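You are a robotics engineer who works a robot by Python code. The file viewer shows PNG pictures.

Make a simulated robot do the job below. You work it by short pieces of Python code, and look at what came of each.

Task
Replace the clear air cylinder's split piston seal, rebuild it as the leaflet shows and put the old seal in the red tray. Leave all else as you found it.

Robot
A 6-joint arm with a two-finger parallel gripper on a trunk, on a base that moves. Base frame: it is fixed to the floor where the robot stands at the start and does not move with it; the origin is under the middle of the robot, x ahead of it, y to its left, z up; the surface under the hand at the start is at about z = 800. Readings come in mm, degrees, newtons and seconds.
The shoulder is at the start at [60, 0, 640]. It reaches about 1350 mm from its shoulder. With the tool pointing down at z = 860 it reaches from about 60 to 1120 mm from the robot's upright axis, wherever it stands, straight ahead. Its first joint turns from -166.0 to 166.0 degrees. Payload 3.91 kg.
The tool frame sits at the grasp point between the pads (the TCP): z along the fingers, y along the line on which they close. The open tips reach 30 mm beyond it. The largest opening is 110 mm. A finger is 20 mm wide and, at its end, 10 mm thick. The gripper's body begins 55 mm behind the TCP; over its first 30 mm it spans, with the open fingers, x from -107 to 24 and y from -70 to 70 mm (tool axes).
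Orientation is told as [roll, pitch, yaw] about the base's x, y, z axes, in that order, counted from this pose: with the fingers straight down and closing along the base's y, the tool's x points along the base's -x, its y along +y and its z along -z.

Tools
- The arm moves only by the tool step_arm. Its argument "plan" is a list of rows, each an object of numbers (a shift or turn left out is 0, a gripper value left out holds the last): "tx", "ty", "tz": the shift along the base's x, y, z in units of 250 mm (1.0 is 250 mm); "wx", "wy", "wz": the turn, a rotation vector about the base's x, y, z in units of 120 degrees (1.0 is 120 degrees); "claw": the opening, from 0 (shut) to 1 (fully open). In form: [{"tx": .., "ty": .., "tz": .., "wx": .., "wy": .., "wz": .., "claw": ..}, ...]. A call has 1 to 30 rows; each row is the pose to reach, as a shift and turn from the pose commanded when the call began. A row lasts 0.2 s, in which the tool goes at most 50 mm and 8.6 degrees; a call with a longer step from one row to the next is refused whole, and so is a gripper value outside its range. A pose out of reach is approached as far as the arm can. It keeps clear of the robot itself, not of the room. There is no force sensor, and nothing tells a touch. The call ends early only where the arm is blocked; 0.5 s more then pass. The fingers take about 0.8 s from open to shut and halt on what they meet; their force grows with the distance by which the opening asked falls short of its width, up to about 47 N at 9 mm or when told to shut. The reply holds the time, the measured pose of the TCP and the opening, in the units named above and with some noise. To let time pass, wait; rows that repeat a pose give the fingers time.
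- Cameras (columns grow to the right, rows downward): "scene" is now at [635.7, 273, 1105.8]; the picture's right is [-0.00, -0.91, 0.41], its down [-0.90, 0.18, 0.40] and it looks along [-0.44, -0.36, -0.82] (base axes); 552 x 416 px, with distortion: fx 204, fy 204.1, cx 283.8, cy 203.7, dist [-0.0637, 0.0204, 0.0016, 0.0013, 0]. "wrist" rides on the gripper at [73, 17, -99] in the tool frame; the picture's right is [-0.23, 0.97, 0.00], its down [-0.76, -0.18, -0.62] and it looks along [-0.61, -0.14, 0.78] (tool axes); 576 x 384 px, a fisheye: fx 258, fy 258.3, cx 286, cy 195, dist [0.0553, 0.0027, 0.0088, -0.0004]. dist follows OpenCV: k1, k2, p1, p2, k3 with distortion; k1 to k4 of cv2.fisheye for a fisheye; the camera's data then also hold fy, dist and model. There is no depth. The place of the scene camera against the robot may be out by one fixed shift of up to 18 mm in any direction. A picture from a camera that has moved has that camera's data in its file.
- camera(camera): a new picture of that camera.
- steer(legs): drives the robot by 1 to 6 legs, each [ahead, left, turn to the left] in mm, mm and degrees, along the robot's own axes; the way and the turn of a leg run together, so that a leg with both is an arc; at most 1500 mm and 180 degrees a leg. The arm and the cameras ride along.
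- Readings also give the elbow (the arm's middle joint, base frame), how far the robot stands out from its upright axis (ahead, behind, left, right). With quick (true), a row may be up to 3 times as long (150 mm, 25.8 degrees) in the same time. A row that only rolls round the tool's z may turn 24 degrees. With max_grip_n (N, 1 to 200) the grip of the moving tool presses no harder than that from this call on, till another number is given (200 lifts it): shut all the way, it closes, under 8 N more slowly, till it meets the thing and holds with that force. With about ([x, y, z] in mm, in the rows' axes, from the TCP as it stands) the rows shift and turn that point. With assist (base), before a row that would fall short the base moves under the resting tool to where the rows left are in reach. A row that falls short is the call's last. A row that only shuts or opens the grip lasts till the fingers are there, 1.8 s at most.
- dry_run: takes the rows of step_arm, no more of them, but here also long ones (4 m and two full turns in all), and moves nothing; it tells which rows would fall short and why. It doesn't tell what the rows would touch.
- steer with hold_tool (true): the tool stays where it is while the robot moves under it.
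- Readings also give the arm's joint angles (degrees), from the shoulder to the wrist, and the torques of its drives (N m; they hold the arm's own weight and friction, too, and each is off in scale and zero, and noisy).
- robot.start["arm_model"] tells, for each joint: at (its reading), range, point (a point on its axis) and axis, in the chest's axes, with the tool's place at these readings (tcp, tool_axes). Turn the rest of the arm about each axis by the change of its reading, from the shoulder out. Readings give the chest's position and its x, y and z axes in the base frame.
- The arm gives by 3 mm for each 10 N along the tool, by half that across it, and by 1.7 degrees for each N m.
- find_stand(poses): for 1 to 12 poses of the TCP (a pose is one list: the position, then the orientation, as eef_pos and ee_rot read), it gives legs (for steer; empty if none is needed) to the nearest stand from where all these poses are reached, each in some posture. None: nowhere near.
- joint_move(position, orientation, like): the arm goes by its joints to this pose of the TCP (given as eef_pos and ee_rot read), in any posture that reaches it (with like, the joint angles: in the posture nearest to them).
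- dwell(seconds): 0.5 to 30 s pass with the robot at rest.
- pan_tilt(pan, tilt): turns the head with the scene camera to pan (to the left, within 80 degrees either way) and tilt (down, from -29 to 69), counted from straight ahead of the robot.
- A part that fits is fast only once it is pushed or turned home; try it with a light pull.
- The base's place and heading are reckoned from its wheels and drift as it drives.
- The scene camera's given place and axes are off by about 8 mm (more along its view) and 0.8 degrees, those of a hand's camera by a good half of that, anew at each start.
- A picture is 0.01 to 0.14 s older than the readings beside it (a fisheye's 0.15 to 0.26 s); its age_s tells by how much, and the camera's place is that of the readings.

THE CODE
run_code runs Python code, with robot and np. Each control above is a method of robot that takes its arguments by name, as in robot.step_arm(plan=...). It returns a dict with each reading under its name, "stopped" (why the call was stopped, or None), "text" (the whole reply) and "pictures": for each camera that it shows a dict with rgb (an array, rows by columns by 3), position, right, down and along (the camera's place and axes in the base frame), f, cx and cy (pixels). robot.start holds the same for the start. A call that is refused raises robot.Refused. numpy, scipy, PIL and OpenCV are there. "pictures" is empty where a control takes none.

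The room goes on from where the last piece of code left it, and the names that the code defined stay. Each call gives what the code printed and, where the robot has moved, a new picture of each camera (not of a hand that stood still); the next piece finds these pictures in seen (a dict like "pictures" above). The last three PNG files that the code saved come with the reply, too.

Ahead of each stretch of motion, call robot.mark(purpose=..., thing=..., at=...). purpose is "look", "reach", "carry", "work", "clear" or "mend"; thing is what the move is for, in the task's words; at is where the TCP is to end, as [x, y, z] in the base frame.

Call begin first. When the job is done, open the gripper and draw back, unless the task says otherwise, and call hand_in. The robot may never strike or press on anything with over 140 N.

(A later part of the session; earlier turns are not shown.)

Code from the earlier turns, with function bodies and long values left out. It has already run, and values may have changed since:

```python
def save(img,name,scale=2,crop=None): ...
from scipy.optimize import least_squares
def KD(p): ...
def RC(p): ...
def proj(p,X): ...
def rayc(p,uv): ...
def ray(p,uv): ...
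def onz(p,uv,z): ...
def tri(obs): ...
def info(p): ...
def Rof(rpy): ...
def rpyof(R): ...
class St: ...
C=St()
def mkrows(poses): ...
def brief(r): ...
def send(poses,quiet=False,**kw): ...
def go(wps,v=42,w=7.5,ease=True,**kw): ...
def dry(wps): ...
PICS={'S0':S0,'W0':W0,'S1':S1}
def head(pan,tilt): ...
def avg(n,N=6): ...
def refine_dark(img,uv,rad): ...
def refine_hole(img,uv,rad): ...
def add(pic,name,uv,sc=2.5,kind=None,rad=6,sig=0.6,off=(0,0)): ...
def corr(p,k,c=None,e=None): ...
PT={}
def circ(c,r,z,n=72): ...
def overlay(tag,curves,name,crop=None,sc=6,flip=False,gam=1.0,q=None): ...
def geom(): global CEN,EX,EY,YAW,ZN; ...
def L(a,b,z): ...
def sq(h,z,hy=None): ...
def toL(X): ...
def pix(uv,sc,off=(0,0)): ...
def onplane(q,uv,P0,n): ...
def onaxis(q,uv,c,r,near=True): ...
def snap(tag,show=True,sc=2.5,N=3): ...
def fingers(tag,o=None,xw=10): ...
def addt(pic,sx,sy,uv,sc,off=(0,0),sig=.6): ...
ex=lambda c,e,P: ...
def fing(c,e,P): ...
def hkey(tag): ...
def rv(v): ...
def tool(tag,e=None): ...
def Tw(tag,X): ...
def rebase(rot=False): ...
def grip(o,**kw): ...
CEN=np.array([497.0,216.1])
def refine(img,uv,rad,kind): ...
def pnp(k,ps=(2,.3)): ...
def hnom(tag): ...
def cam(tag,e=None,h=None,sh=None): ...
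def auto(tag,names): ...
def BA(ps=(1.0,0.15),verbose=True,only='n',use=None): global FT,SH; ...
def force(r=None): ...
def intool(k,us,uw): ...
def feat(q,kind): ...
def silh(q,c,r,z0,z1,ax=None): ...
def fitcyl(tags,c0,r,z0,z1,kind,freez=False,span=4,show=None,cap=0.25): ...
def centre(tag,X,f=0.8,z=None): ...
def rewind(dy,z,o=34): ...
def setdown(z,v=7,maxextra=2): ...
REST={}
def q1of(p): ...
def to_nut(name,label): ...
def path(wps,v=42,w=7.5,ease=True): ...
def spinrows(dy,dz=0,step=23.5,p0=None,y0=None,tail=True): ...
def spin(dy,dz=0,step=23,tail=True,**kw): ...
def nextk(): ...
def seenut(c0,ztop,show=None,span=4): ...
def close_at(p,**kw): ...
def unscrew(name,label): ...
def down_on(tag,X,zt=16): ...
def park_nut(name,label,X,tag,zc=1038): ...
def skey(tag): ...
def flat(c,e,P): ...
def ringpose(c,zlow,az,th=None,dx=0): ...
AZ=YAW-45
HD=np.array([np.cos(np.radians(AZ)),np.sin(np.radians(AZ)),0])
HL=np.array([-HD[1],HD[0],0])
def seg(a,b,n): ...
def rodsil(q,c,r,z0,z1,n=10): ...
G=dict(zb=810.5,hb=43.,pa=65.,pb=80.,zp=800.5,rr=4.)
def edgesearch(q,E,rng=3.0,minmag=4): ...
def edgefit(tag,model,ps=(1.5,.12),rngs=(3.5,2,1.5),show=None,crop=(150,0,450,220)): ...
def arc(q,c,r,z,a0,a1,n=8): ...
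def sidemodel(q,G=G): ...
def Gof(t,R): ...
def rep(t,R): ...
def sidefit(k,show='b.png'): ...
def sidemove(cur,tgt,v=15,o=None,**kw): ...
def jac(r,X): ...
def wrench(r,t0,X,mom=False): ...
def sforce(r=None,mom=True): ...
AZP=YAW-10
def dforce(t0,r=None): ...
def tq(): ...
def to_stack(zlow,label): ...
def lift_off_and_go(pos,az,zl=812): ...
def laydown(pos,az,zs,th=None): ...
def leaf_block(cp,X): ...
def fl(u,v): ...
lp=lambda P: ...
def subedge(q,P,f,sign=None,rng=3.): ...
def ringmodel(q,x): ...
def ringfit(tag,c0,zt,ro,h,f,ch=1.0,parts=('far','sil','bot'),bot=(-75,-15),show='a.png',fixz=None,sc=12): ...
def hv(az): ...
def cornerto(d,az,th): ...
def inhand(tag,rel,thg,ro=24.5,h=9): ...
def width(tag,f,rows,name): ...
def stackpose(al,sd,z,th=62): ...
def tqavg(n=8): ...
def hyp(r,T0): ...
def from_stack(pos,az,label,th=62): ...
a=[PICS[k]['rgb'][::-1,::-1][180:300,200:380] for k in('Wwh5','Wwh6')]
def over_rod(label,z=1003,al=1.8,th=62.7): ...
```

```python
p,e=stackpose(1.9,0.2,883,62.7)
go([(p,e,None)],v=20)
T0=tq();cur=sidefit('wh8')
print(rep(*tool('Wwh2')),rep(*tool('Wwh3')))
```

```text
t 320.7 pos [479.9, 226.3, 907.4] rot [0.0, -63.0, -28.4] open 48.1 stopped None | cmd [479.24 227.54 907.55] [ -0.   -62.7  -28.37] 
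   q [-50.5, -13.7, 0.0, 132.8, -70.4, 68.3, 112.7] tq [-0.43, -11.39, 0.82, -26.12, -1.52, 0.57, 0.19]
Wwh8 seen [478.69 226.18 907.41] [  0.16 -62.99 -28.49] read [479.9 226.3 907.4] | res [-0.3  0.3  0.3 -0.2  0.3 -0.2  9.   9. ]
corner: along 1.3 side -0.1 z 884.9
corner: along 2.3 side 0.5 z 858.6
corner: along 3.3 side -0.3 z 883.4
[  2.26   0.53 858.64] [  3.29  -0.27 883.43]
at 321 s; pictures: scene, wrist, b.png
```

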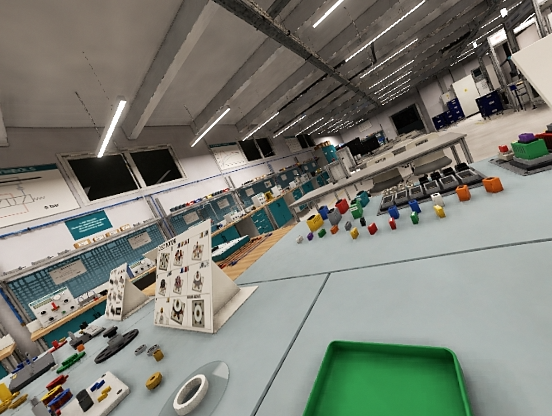

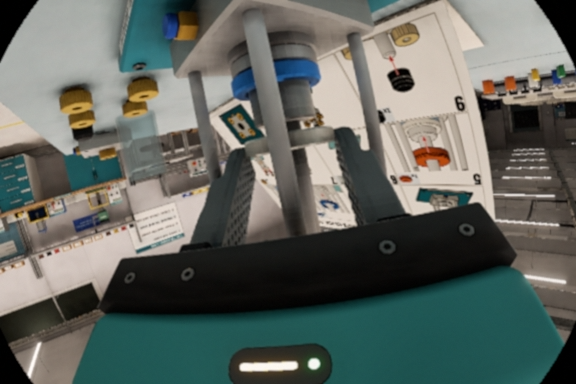

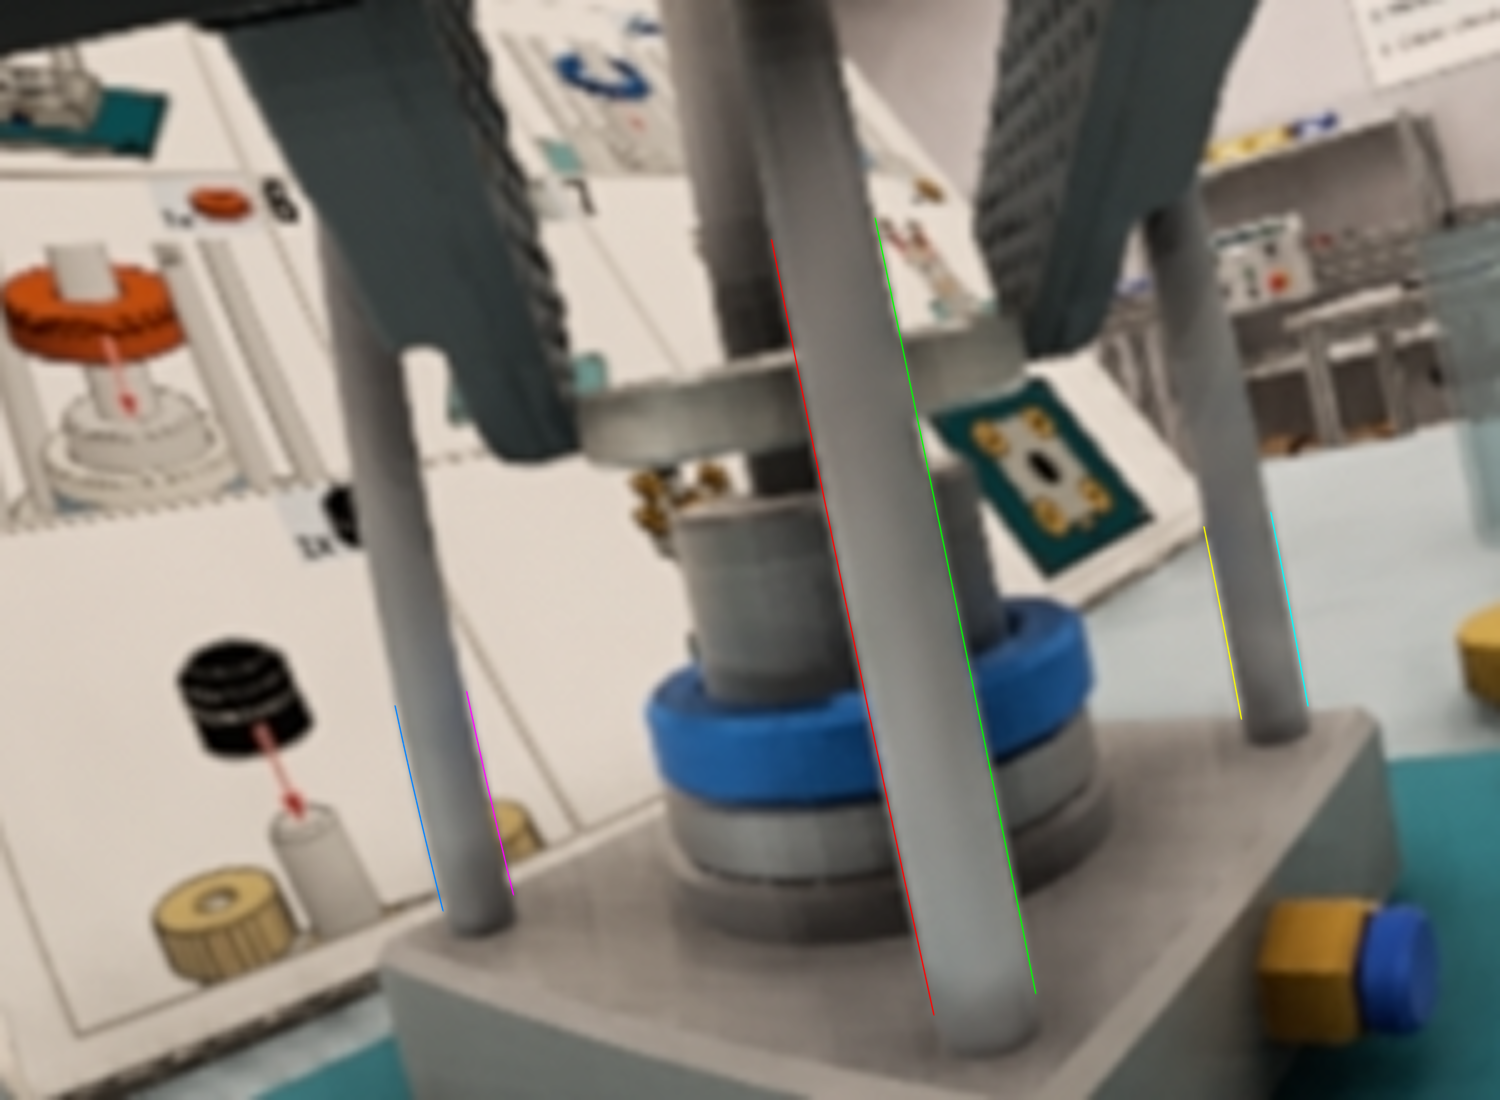

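```python
robot.mark(purpose="work",thing="the white ring, onto the piston",at=[float(v) for v in C.p-[0,0,24]])
d=np.array([1.9,0.4,0])-cur;pc=C.p+d[0]*HD+d[1]*HL
go([(pc-[0,0,4],None,None),(pc-[0,0,12],None,None)],v=4.5,ease=False);w=sforce(mom=False)
if w[2]<4:
    go([(C.p-[0,0,12],None,None)],v=5);sforce(mom=False)
cur=sidefit('wh9')
```

```text
t 321.7 pos [480.6, 226.0, 894.0] rot [0.0, -63.0, -28.4] open 48.1 stopped None | cmd [479.97 227.68 895.55] [ -0.   -62.7  -28.37] 
   q [-50.4, -13.1, 0.0, 133.8, -71.0, 67.6, 114.3] tq [-0.28, -11.96, 0.87, -25.22, -1.66, 0.64, 0.23]
   force along -0.9 side 0.3 up 0.1 | moment [-0.  0. -0.]
t 322.7 pos [480.9, 226.0, 884.0] rot [-0.2, -63.1, -28.2] open 48.1 stopped None | cmd [479.97 227.68 883.55] [ -0.   -62.7  -28.37] 
   q [-50.4, -12.4, 0.0, 134.6, -71.6, 67.3, 115.7] tq [0.23, -11.57, 0.36, -23.1, -0.87, 0.5, 0.13]
   force along -0.1 side 1.7 up 3.4 | moment [ 0.  0. -0.]
Wwh9 seen [479.49 226.39 884.02] [ -0.18 -63.1  -28.19] read [480.9 226.  884. ] | res [-0.2 -0.   0.3 -0.3  0.2 -0.1 -0.2  0. ]
corner: along 2.0 side 0.4 z 861.5
at 323 s; pictures: scene, wrist, b.png
```

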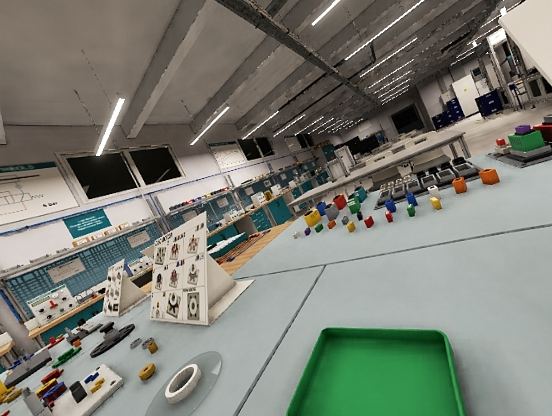

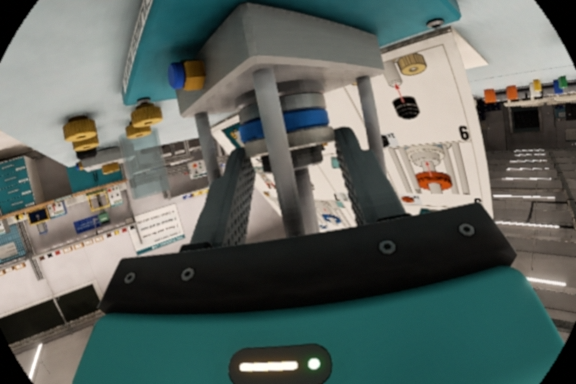

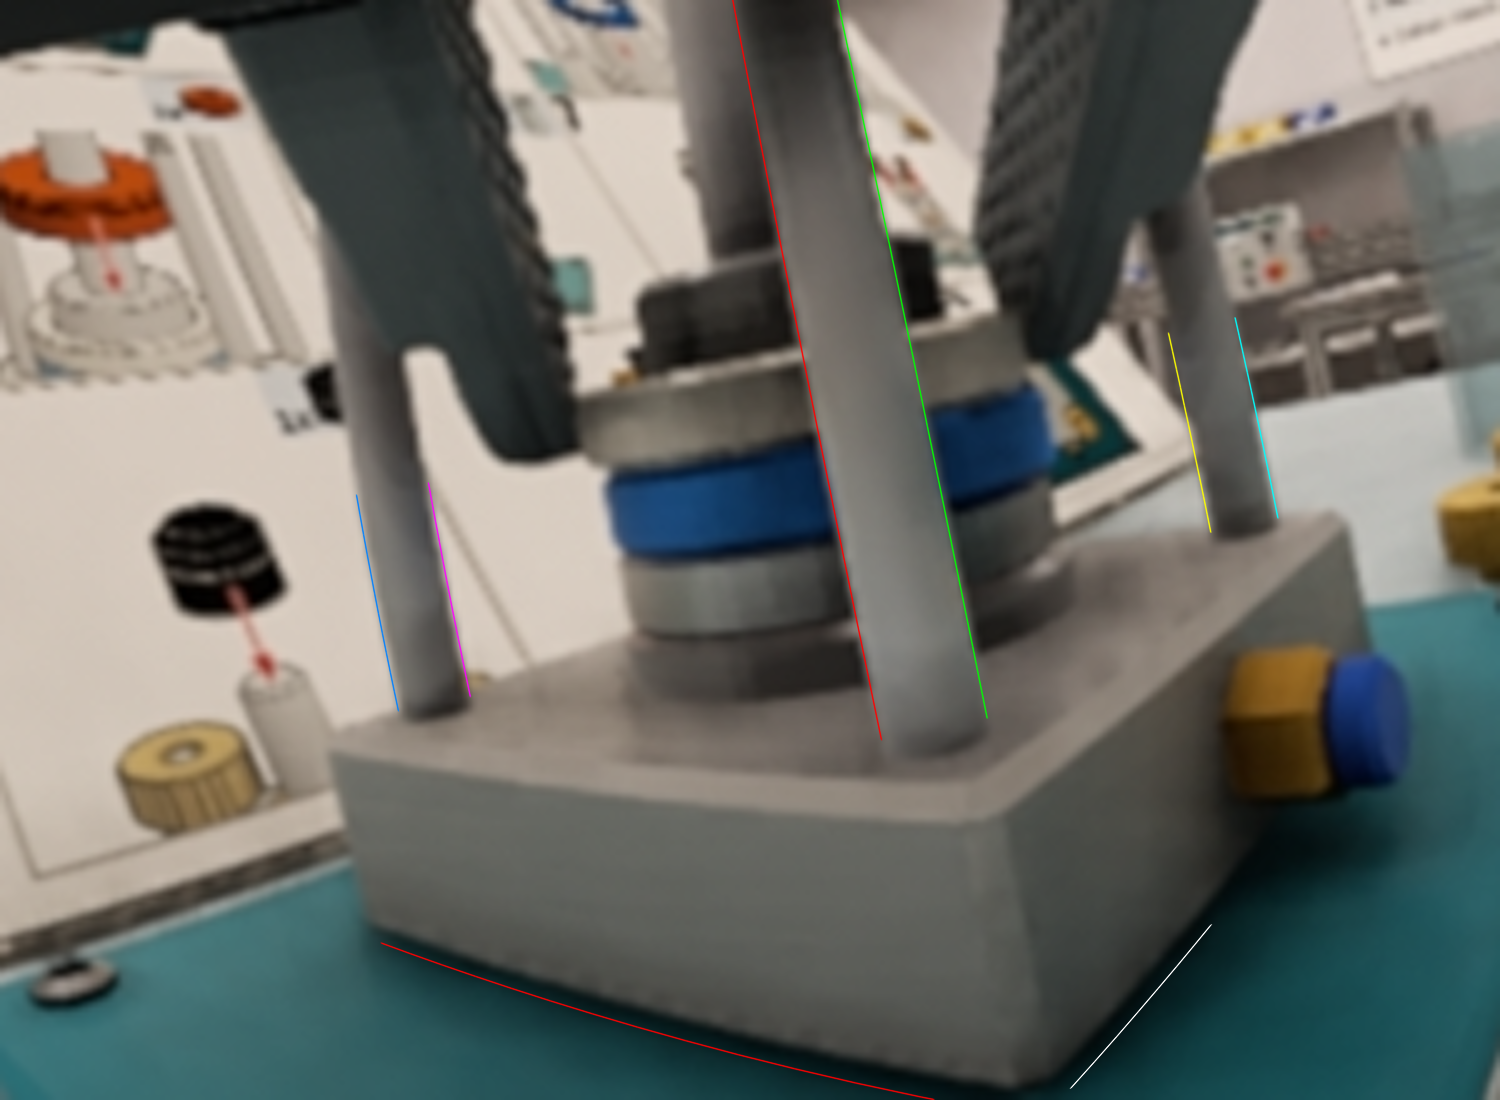

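```python
from_stack(REST['or'][0],AZP,("the white ring","the orange piston cap"))
snap('or14',show=False,N=4)
a=[PICS[k]['rgb'][::-1,::-1][180:300,200:380] for k in('Wor12','Wor13','Wor14')]
save((255*(np.vstack(a)/255.)**.8).astype(np.uint8),'a.png',5)
for k in('Wor12','Wor13'): print(PICS[k]['tcp'],PICS[k]['cmd'][0],PICS[k]['open'])
```

```text
t 326.1 pos [322.0, 338.0, 824.4] rot [-0.1, -62.0, 6.6] open 62.3 stopped None | cmd [320.84 339.8  826.61] [  0.   -62.     6.66] 
   q [-75.6, -17.6, 0.0, 145.2, -77.8, 57.5, 118.7] tq [-0.67, -5.38, 1.05, -23.7, -1.21, 0.64, 0.07]
[321.4 338.4 825.6] [320.84 339.8  825.41] 46.8
[321.1 337.5 825.6] [320.84 339.8  826.61] 57.0
at 326 s; pictures: scene, wrist, a.png
```

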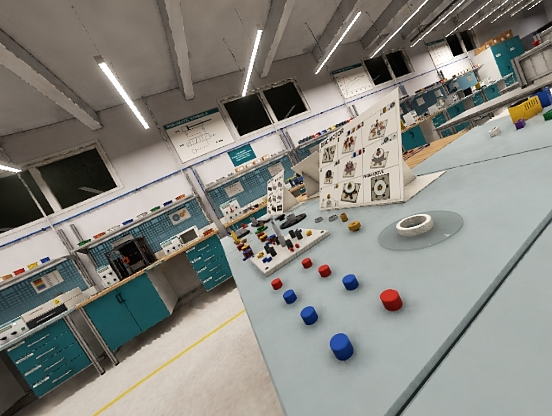

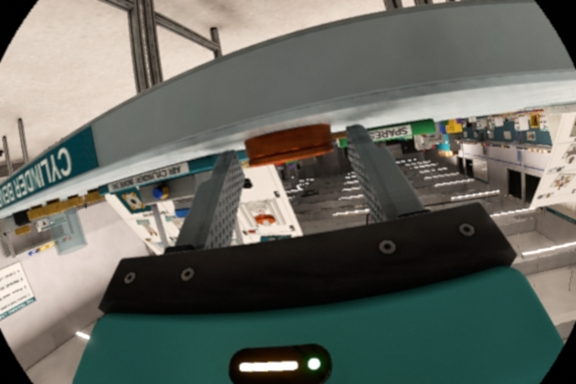

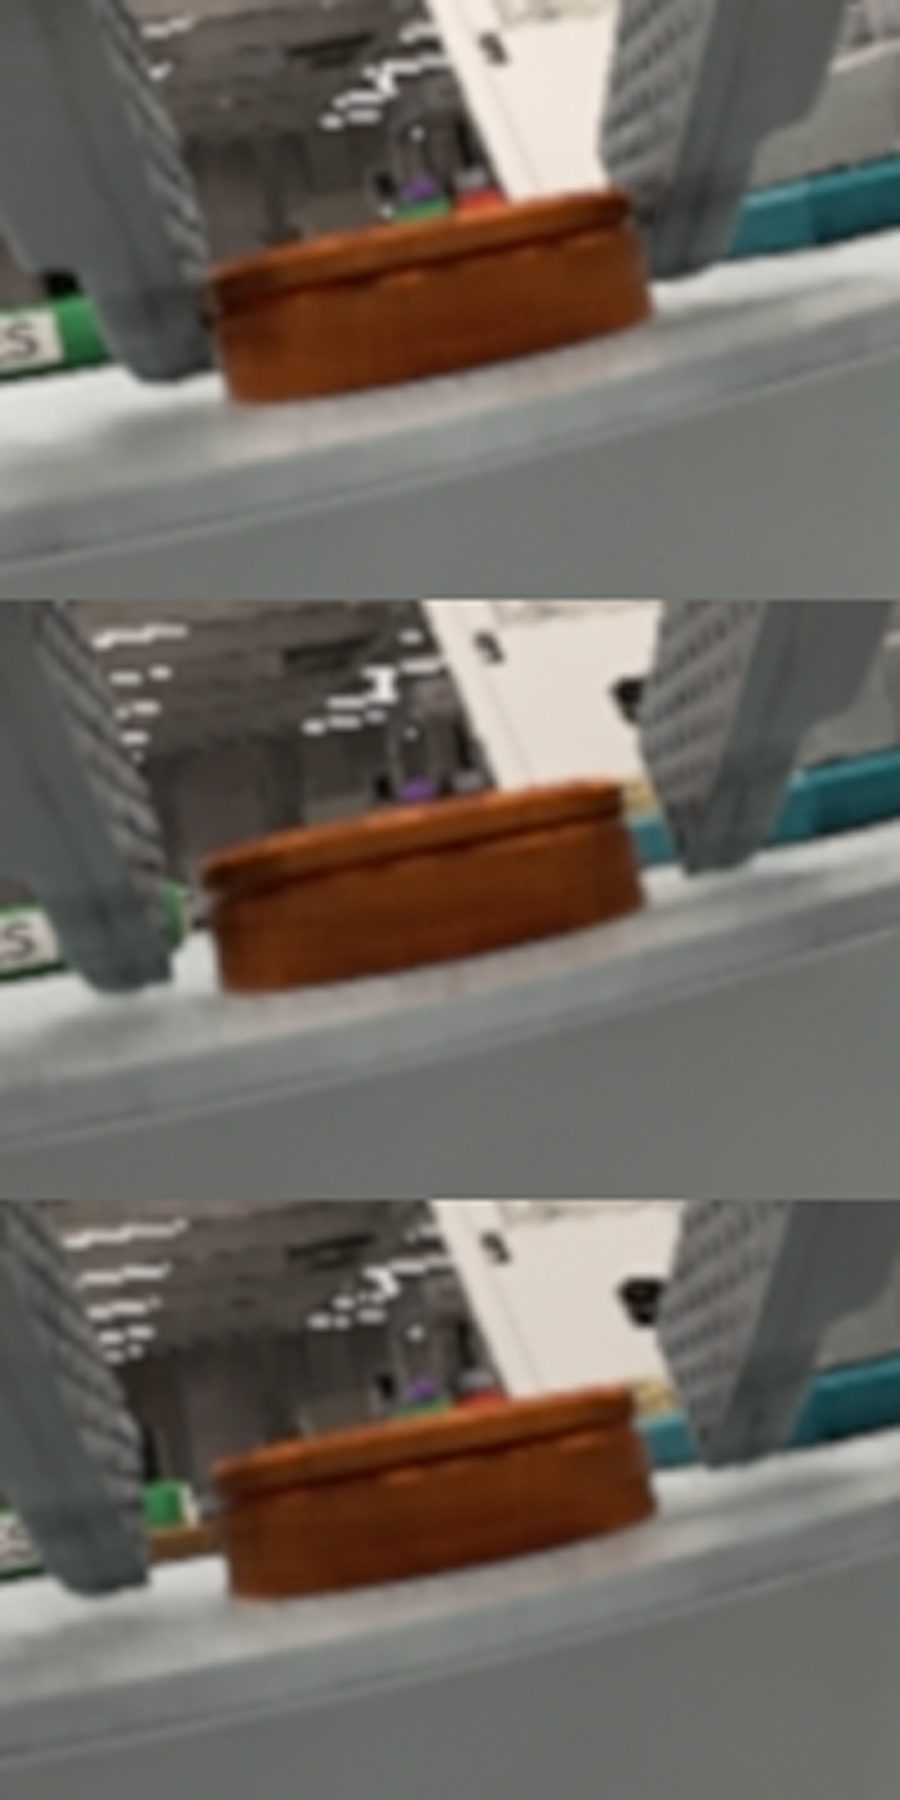

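```python
close_at(C.p.copy(),max_grip_n=200)
assert 45<C.last['opening']<50
go(over_rod("the orange piston cap",z=1000,al=1.8,th=62.3),v=32)
def topmodel(q):
    E=[]
    for n_ in('FL','BL','FR'): E+=rodsil(q,PT['t'+n_],G['rr'],925 if n_!='FL' else 942,957,12)
    E+=[arc(q,PT['t'+n_],3.3,961.1,140,220,5) for n_ in('BL','FR')]
    return E
def topfit(k,show='b.png',new=True):
    if new: snap(k,show=False,N=4)
    t,R=edgefit('W%s'%k,topmodel,show=show,crop=(150,0,450,200));return rep(t,R)
cur=topfit('or15')
for k in('or8','or4','or10','wh7','ns2'):
    print(k);
    if k in('or8','or4'): rep(*tool('W'+k))
    else: topfit(k,None,False)
```

```text
t 327.3 pos [321.5, 338.1, 824.3] rot [-0.2, -62.2, 6.9] open 46.9 stopped None | cmd [320.84 339.8  826.61] [  0.   -62.     6.66] 
   q [-75.8, -17.6, 0.0, 145.2, -77.9, 57.7, 118.8] tq [-0.59, -5.46, 0.15, -24.15, -1.16, 0.71, 0.01]
t 330.3 pos [480.1, 227.8, 1023.0] rot [0.3, -62.6, -28.6] open 46.9 stopped None | cmd [ 479.39  227.69 1024.71] [  0.   -62.3  -28.37] 
   q [-50.4, -17.5, 0.0, 122.9, -65.5, 73.1, 99.2] tq [-0.9, -10.05, 0.9, -26.95, -1.84, 0.25, 0.08]
Wor15 seen [ 479.68  226.86 1022.93] [  0.27 -62.61 -28.52] read [ 480.1  227.8 1023. ] | res [ 0.7 -0.1  0.6 -0.2  0.4 -0.2  0.1 -0.4]
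corner: along 1.7 side 1.0 z 1000.3
or8
corner: along 1.7 side 0.7 z 882.5
or4
corner: along 1.4 side -0.8 z 869.5
or10
Wor10 seen [ 480.38  226.09 1034.27] [ -0.12 -62.1  -28.16] read [ 481.1  225.9 1032.4] | res [ 9.  -0.2  0.2 -0.1  0.4 -0.3 -0.3 -0.1]
corner: along 2.5 side 0.6 z 1011.4
wh7
Wwh7 seen [ 476.9   226.49 1025.58] [  1.58 -62.63 -29.87] read [ 477.8  226.8 1025.8] | res [ 0.6 -0.1  0.8 -0.2  0.3 -0.3 -0.3  0.1]
corner: along -0.5 side -0.4 z 1002.9
ns2
Wns2 seen [ 480.8   227.18 1029.29] [ -0.13 -59.9  -28.  ] read [ 482.5  225.4 1027.6] | res [ 0.4 -0.1  0.4 -0.   0.4 -0.2 -0.1 -0.1]
corner: along 1.5 side 1.8 z 1005.6
at 330 s; pictures: scene, wrist, b.png
```

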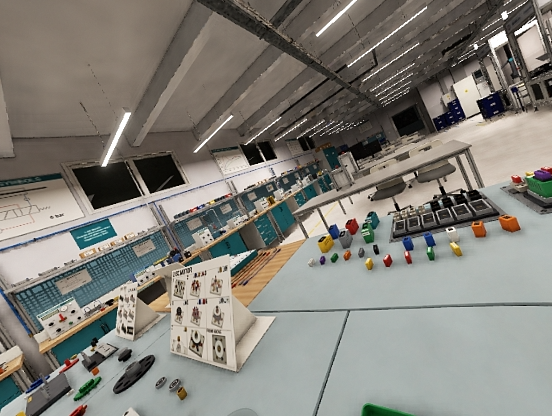

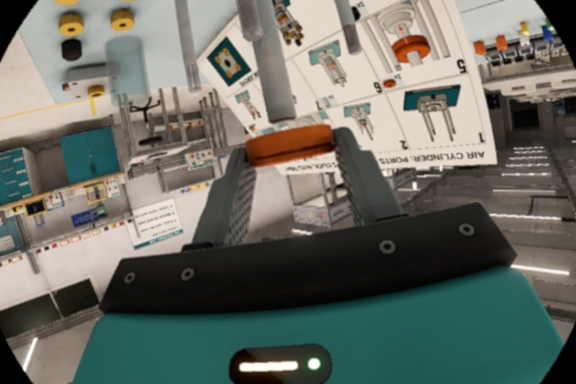

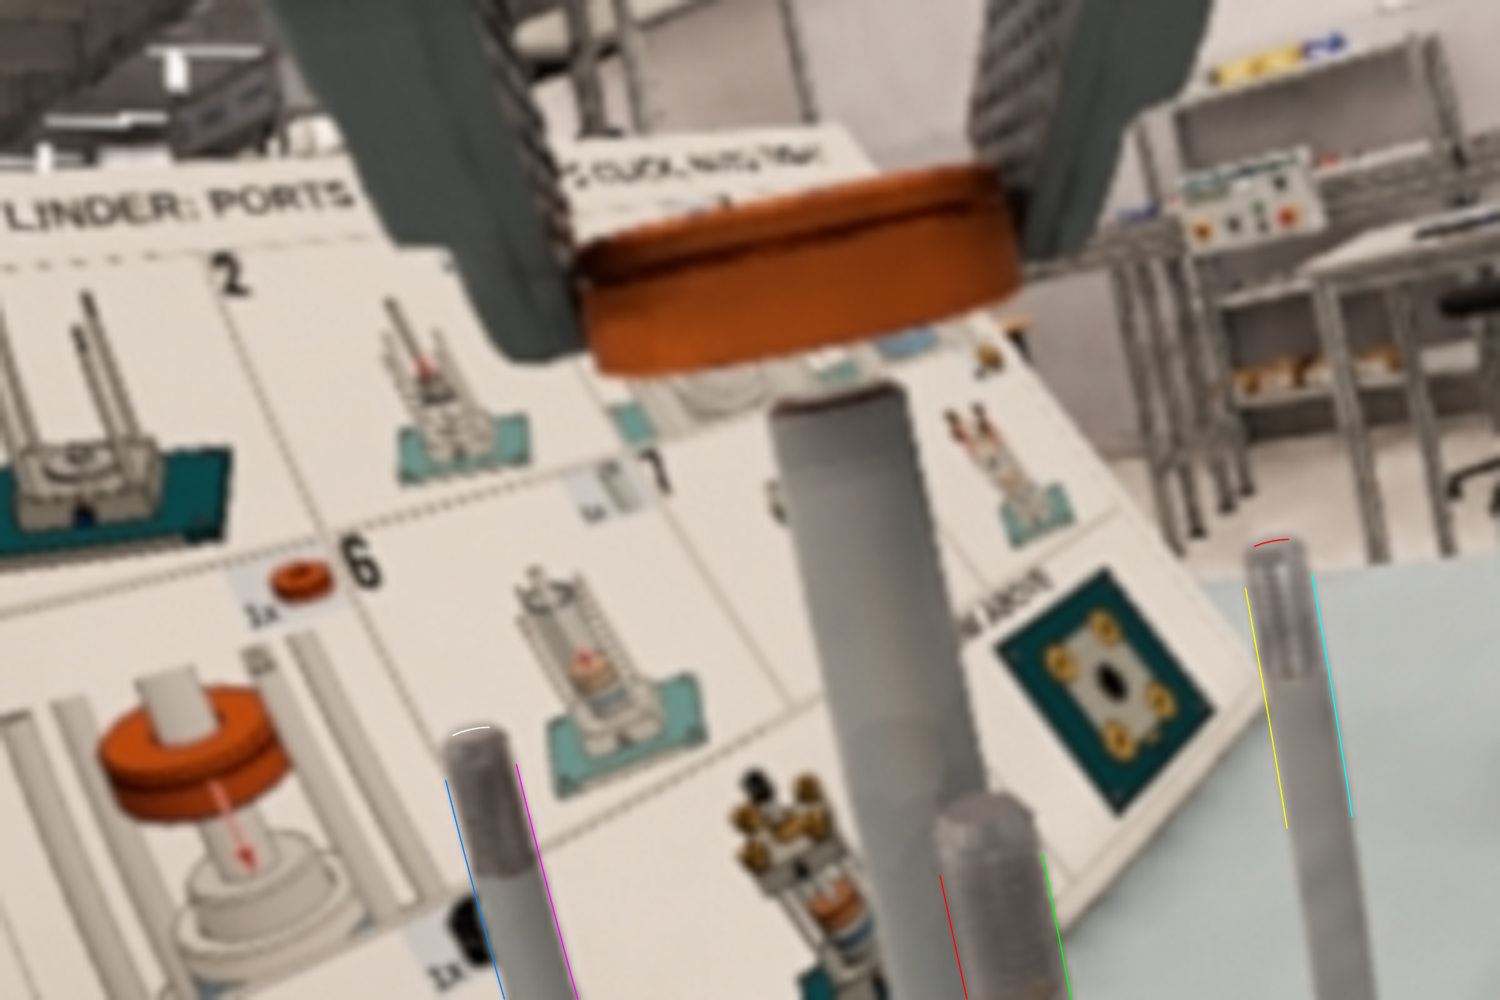

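```python
def lateral(tag,c,r,z0,z1,f=None,rng=3):
    """sideways offset (mm, to the camera's left) of an upright cylinder from c, and its radius"""
    q=cam(tag);f=q['rgb'].astype(float).sum(2) if f is None else f;d=c[:2]-q['position'][:2];d/=np.linalg.norm(d);l=np.array([-d[1],d[0]]);x=np.array([0.,r])
    for rg in(rng,1.5):
        M=[subedge(q,e,f,rng=rg) for e in rodsil(q,c[:2]+x[0]*l,x[1],z0,z1,10)]
        res=lambda x:np.array([(proj(q,e)[i]-u)@n for e,m in zip(rodsil(q,c[:2]+x[0]*l,x[1],z0,z1,10),M) for i,u,n,g in m])
        x=least_squares(res,x,loss='soft_l1',f_scale=.4).x
    return x
o,Rg=inhand('Wor15',(1.7,0,2.9),62,24)
print('cap centre from CEN',(o-np.r_[CEN,0])@np.c_[HD,HL,[0,0,1]])
for k in('Wor15','Wwh7','Wns2','Wor10'): print(k,'rod',lateral(k,CEN,8,972,987))
g_=PICS['Wor15']['rgb'].astype(float);fo=(g_[...,0]-g_[...,2])/(g_.sum(2)+40)
print('cap',lateral('Wor15',o,24,o[2]+.7,o[2]+4,fo))
q=cam('Wor15')
overlay('Wor15',[o+circ((0,0),r,z)@Rg.T for r,z in((24,0),(24,13.5))]+[circ(o,9,990)]+rodsil(q,CEN,8,970,990),'a.png',(235,90,345,175),12,flip=True)
```

```text
cap centre from CEN [  0.06   1.05 997.34]
Wor15 rod [-0.14  7.76]
Wwh7 rod [-0.57  7.76]
Wns2 rod [0.37 7.8 ]
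Wor10 rod [0.4  7.82]
cap [-0.07 23.27]
at 330 s; pictures: a.png
```

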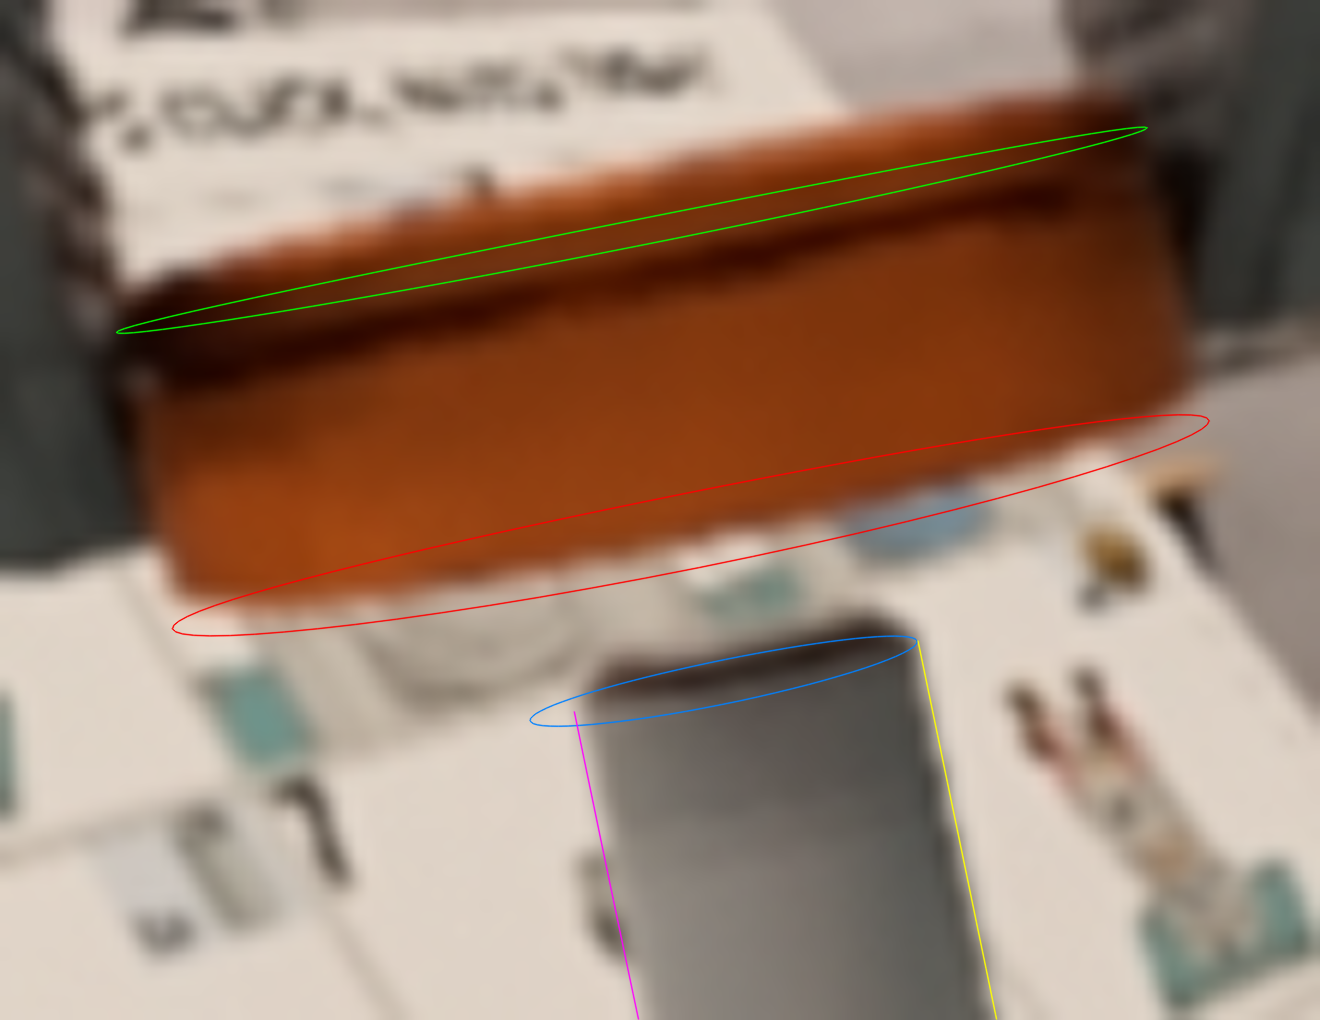

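```python
T0=tq();XR=np.r_[CEN,990.]
pc=C.p-1.1*HL
go([(pc-[0,0,7],None,None),(pc-[0,0,13],None,None),(pc-[0,0,23],None,None)],v=5);w=sforce(mom=False)
cur=topfit('or16')
```

```text
t 332.2 pos [479.4, 225.4, 998.7] rot [0.3, -62.6, -28.5] open 46.9 stopped None | cmd [ 478.86  226.72 1001.71] [  0.   -62.3  -28.37] 
   q [-50.4, -17.3, 0.0, 125.3, -66.3, 72.0, 101.6] tq [0.0, -8.47, 1.07, -28.03, -1.69, 0.31, 0.17]
   force along -1.2 side -0.2 up 0.6 | moment [-0. -0.  0.]
Wor16 seen [478.73 225.18 999.09] [  0.94 -62.48 -31.17] read [479.4 225.4 998.7] | res [-0.   0.2  0.6 -0.3  0.1  0.  -0.   0.1]
corner: along 1.6 side -1.6 z 976.4
at 332 s; pictures: scene, wrist, b.png
```

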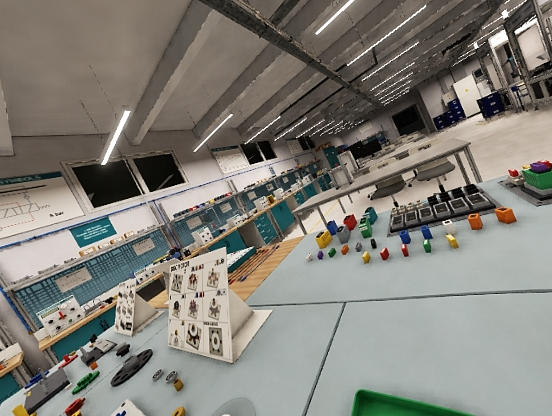

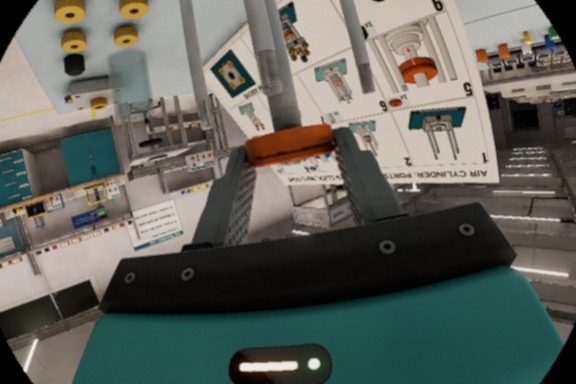

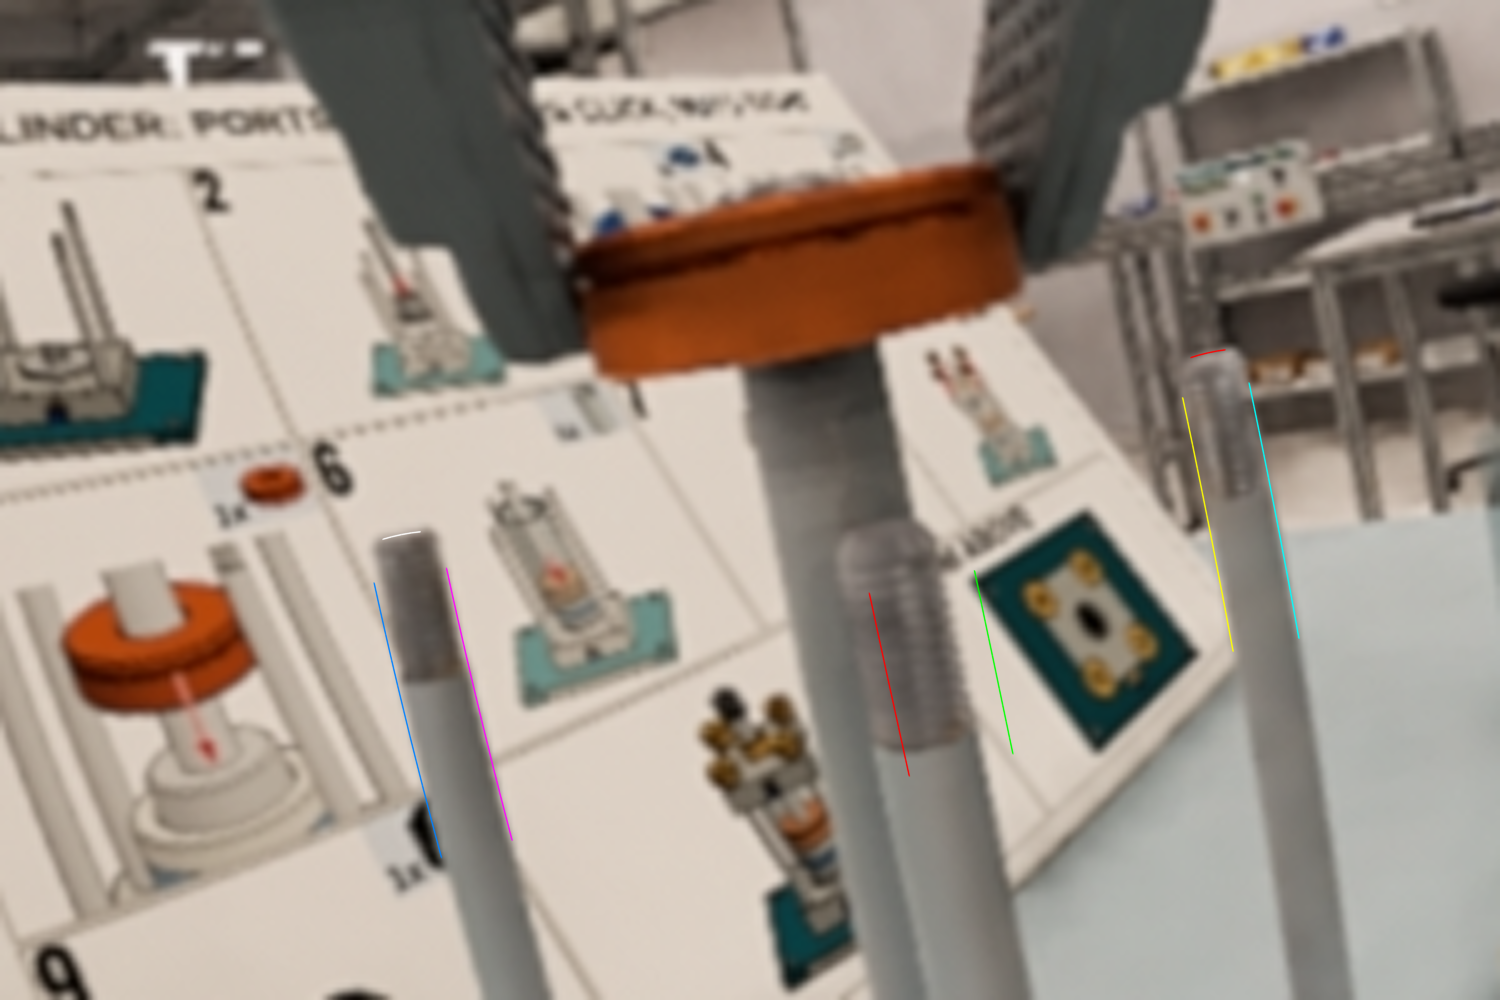

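```python
p,e=stackpose(1.9,0.4,884,62.5)
go([(C.p-[0,0,10],None,None)],v=5,ease=False,quiet=True);w=sforce(mom=False)
assert w[2]<4
go([(p,e,None)],v=16)
T0=tq();XR=np.r_[CEN,872.];cur=sidefit('or17')
```

```text
force along 0.0 side -0.1 up 0.8 | moment [-0. -0.  0.]
t 335.1 pos [479.6, 225.9, 907.3] rot [0.2, -62.6, -28.5] open 46.9 stopped None | cmd [479.4  227.68 908.63] [  0.   -62.5  -28.37] 
   q [-50.4, -13.8, 0.0, 132.6, -70.0, 68.0, 112.3] tq [-0.85, -11.17, 0.45, -26.88, -1.56, 0.46, 0.24]
Wor17 seen [478.92 225.76 907.3 ] [  0.34 -62.59 -28.53] read [479.6 225.9 907.3] | res [-0.3  0.3  0.3 -0.3  0.3 -0.2  9.   9. ]
corner: along 1.6 side -0.3 z 884.6
at 335 s; pictures: scene, wrist, b.png
```

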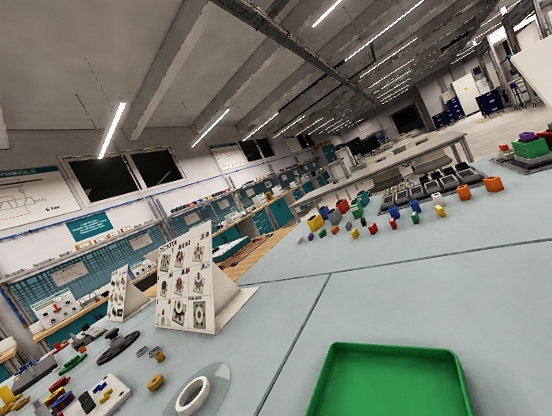

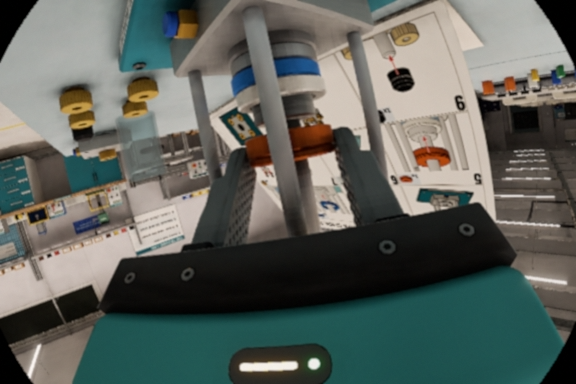

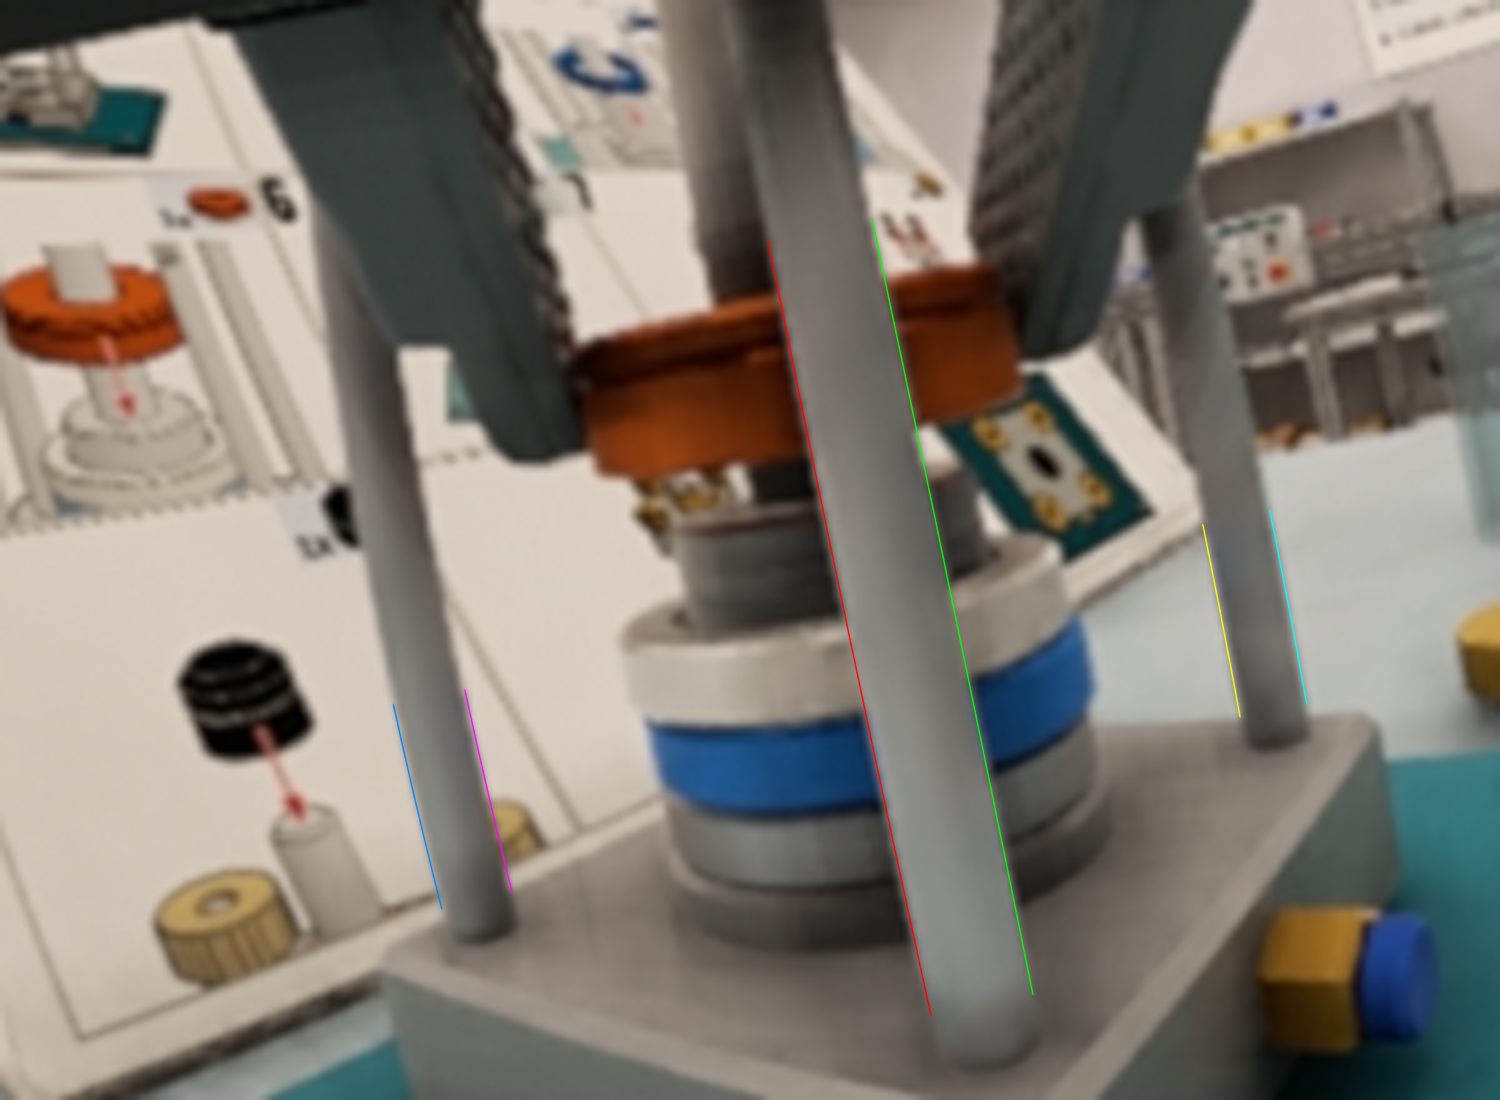

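```python
robot.mark(purpose="work",thing="the orange piston cap, pressed home",at=[float(v) for v in C.p-[0,0,16]])
pc=C.p+0.2*HD+0.6*HL
go([(pc-[0,0,4],None,None),(pc-[0,0,12.5],None,None)],v=4.5,ease=False);w=sforce(mom=False)
if w[2]<8:
    go([(C.p-[0,0,5.5],None,None)],v=3);sforce(mom=False)
cur=sidefit('or18')
a=[PICS[k]['rgb'][::-1,::-1][195:345,215:355] for k in('Wor4','Wor18')]
save((255*(np.hstack(a)/255.)**.7).astype(np.uint8),'a.png',6)
```

```text
t 336.2 pos [480.1, 227.4, 893.5] rot [0.2, -62.6, -28.5] open 46.9 stopped None | cmd [479.87 228.11 896.13] [  0.   -62.5  -28.37] 
   q [-50.4, -13.1, 0.0, 133.6, -70.6, 67.4, 114.0] tq [0.21, -11.55, 0.83, -25.91, -1.65, 0.73, 0.01]
   force along -2.1 side 1.3 up 0.5 | moment [ 0.  0. -0.]
t 337.0 pos [479.7, 225.8, 892.2] rot [0.3, -63.2, -28.6] open 46.9 stopped None | cmd [479.87 228.11 890.63] [  0.   -62.5  -28.37] 
   q [-50.6, -12.9, 0.0, 133.9, -71.2, 67.6, 114.7] tq [-2.61, -3.34, 0.4, -14.41, 2.54, -1.31, 0.24]
   force along 5.2 side 1.4 up 20.6 | moment [-0.  0. -0.]
Wor18 seen [479.07 226.64 891.46] [  0.32 -63.19 -28.54] read [479.7 225.8 892.2] | res [-0.3  0.5  0.3 -0.2  0.3 -0.2 -0.1 -0. ]
corner: along 1.5 side 0.6 z 869.0
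at 337 s; pictures: scene, wrist, b.png, a.png
```

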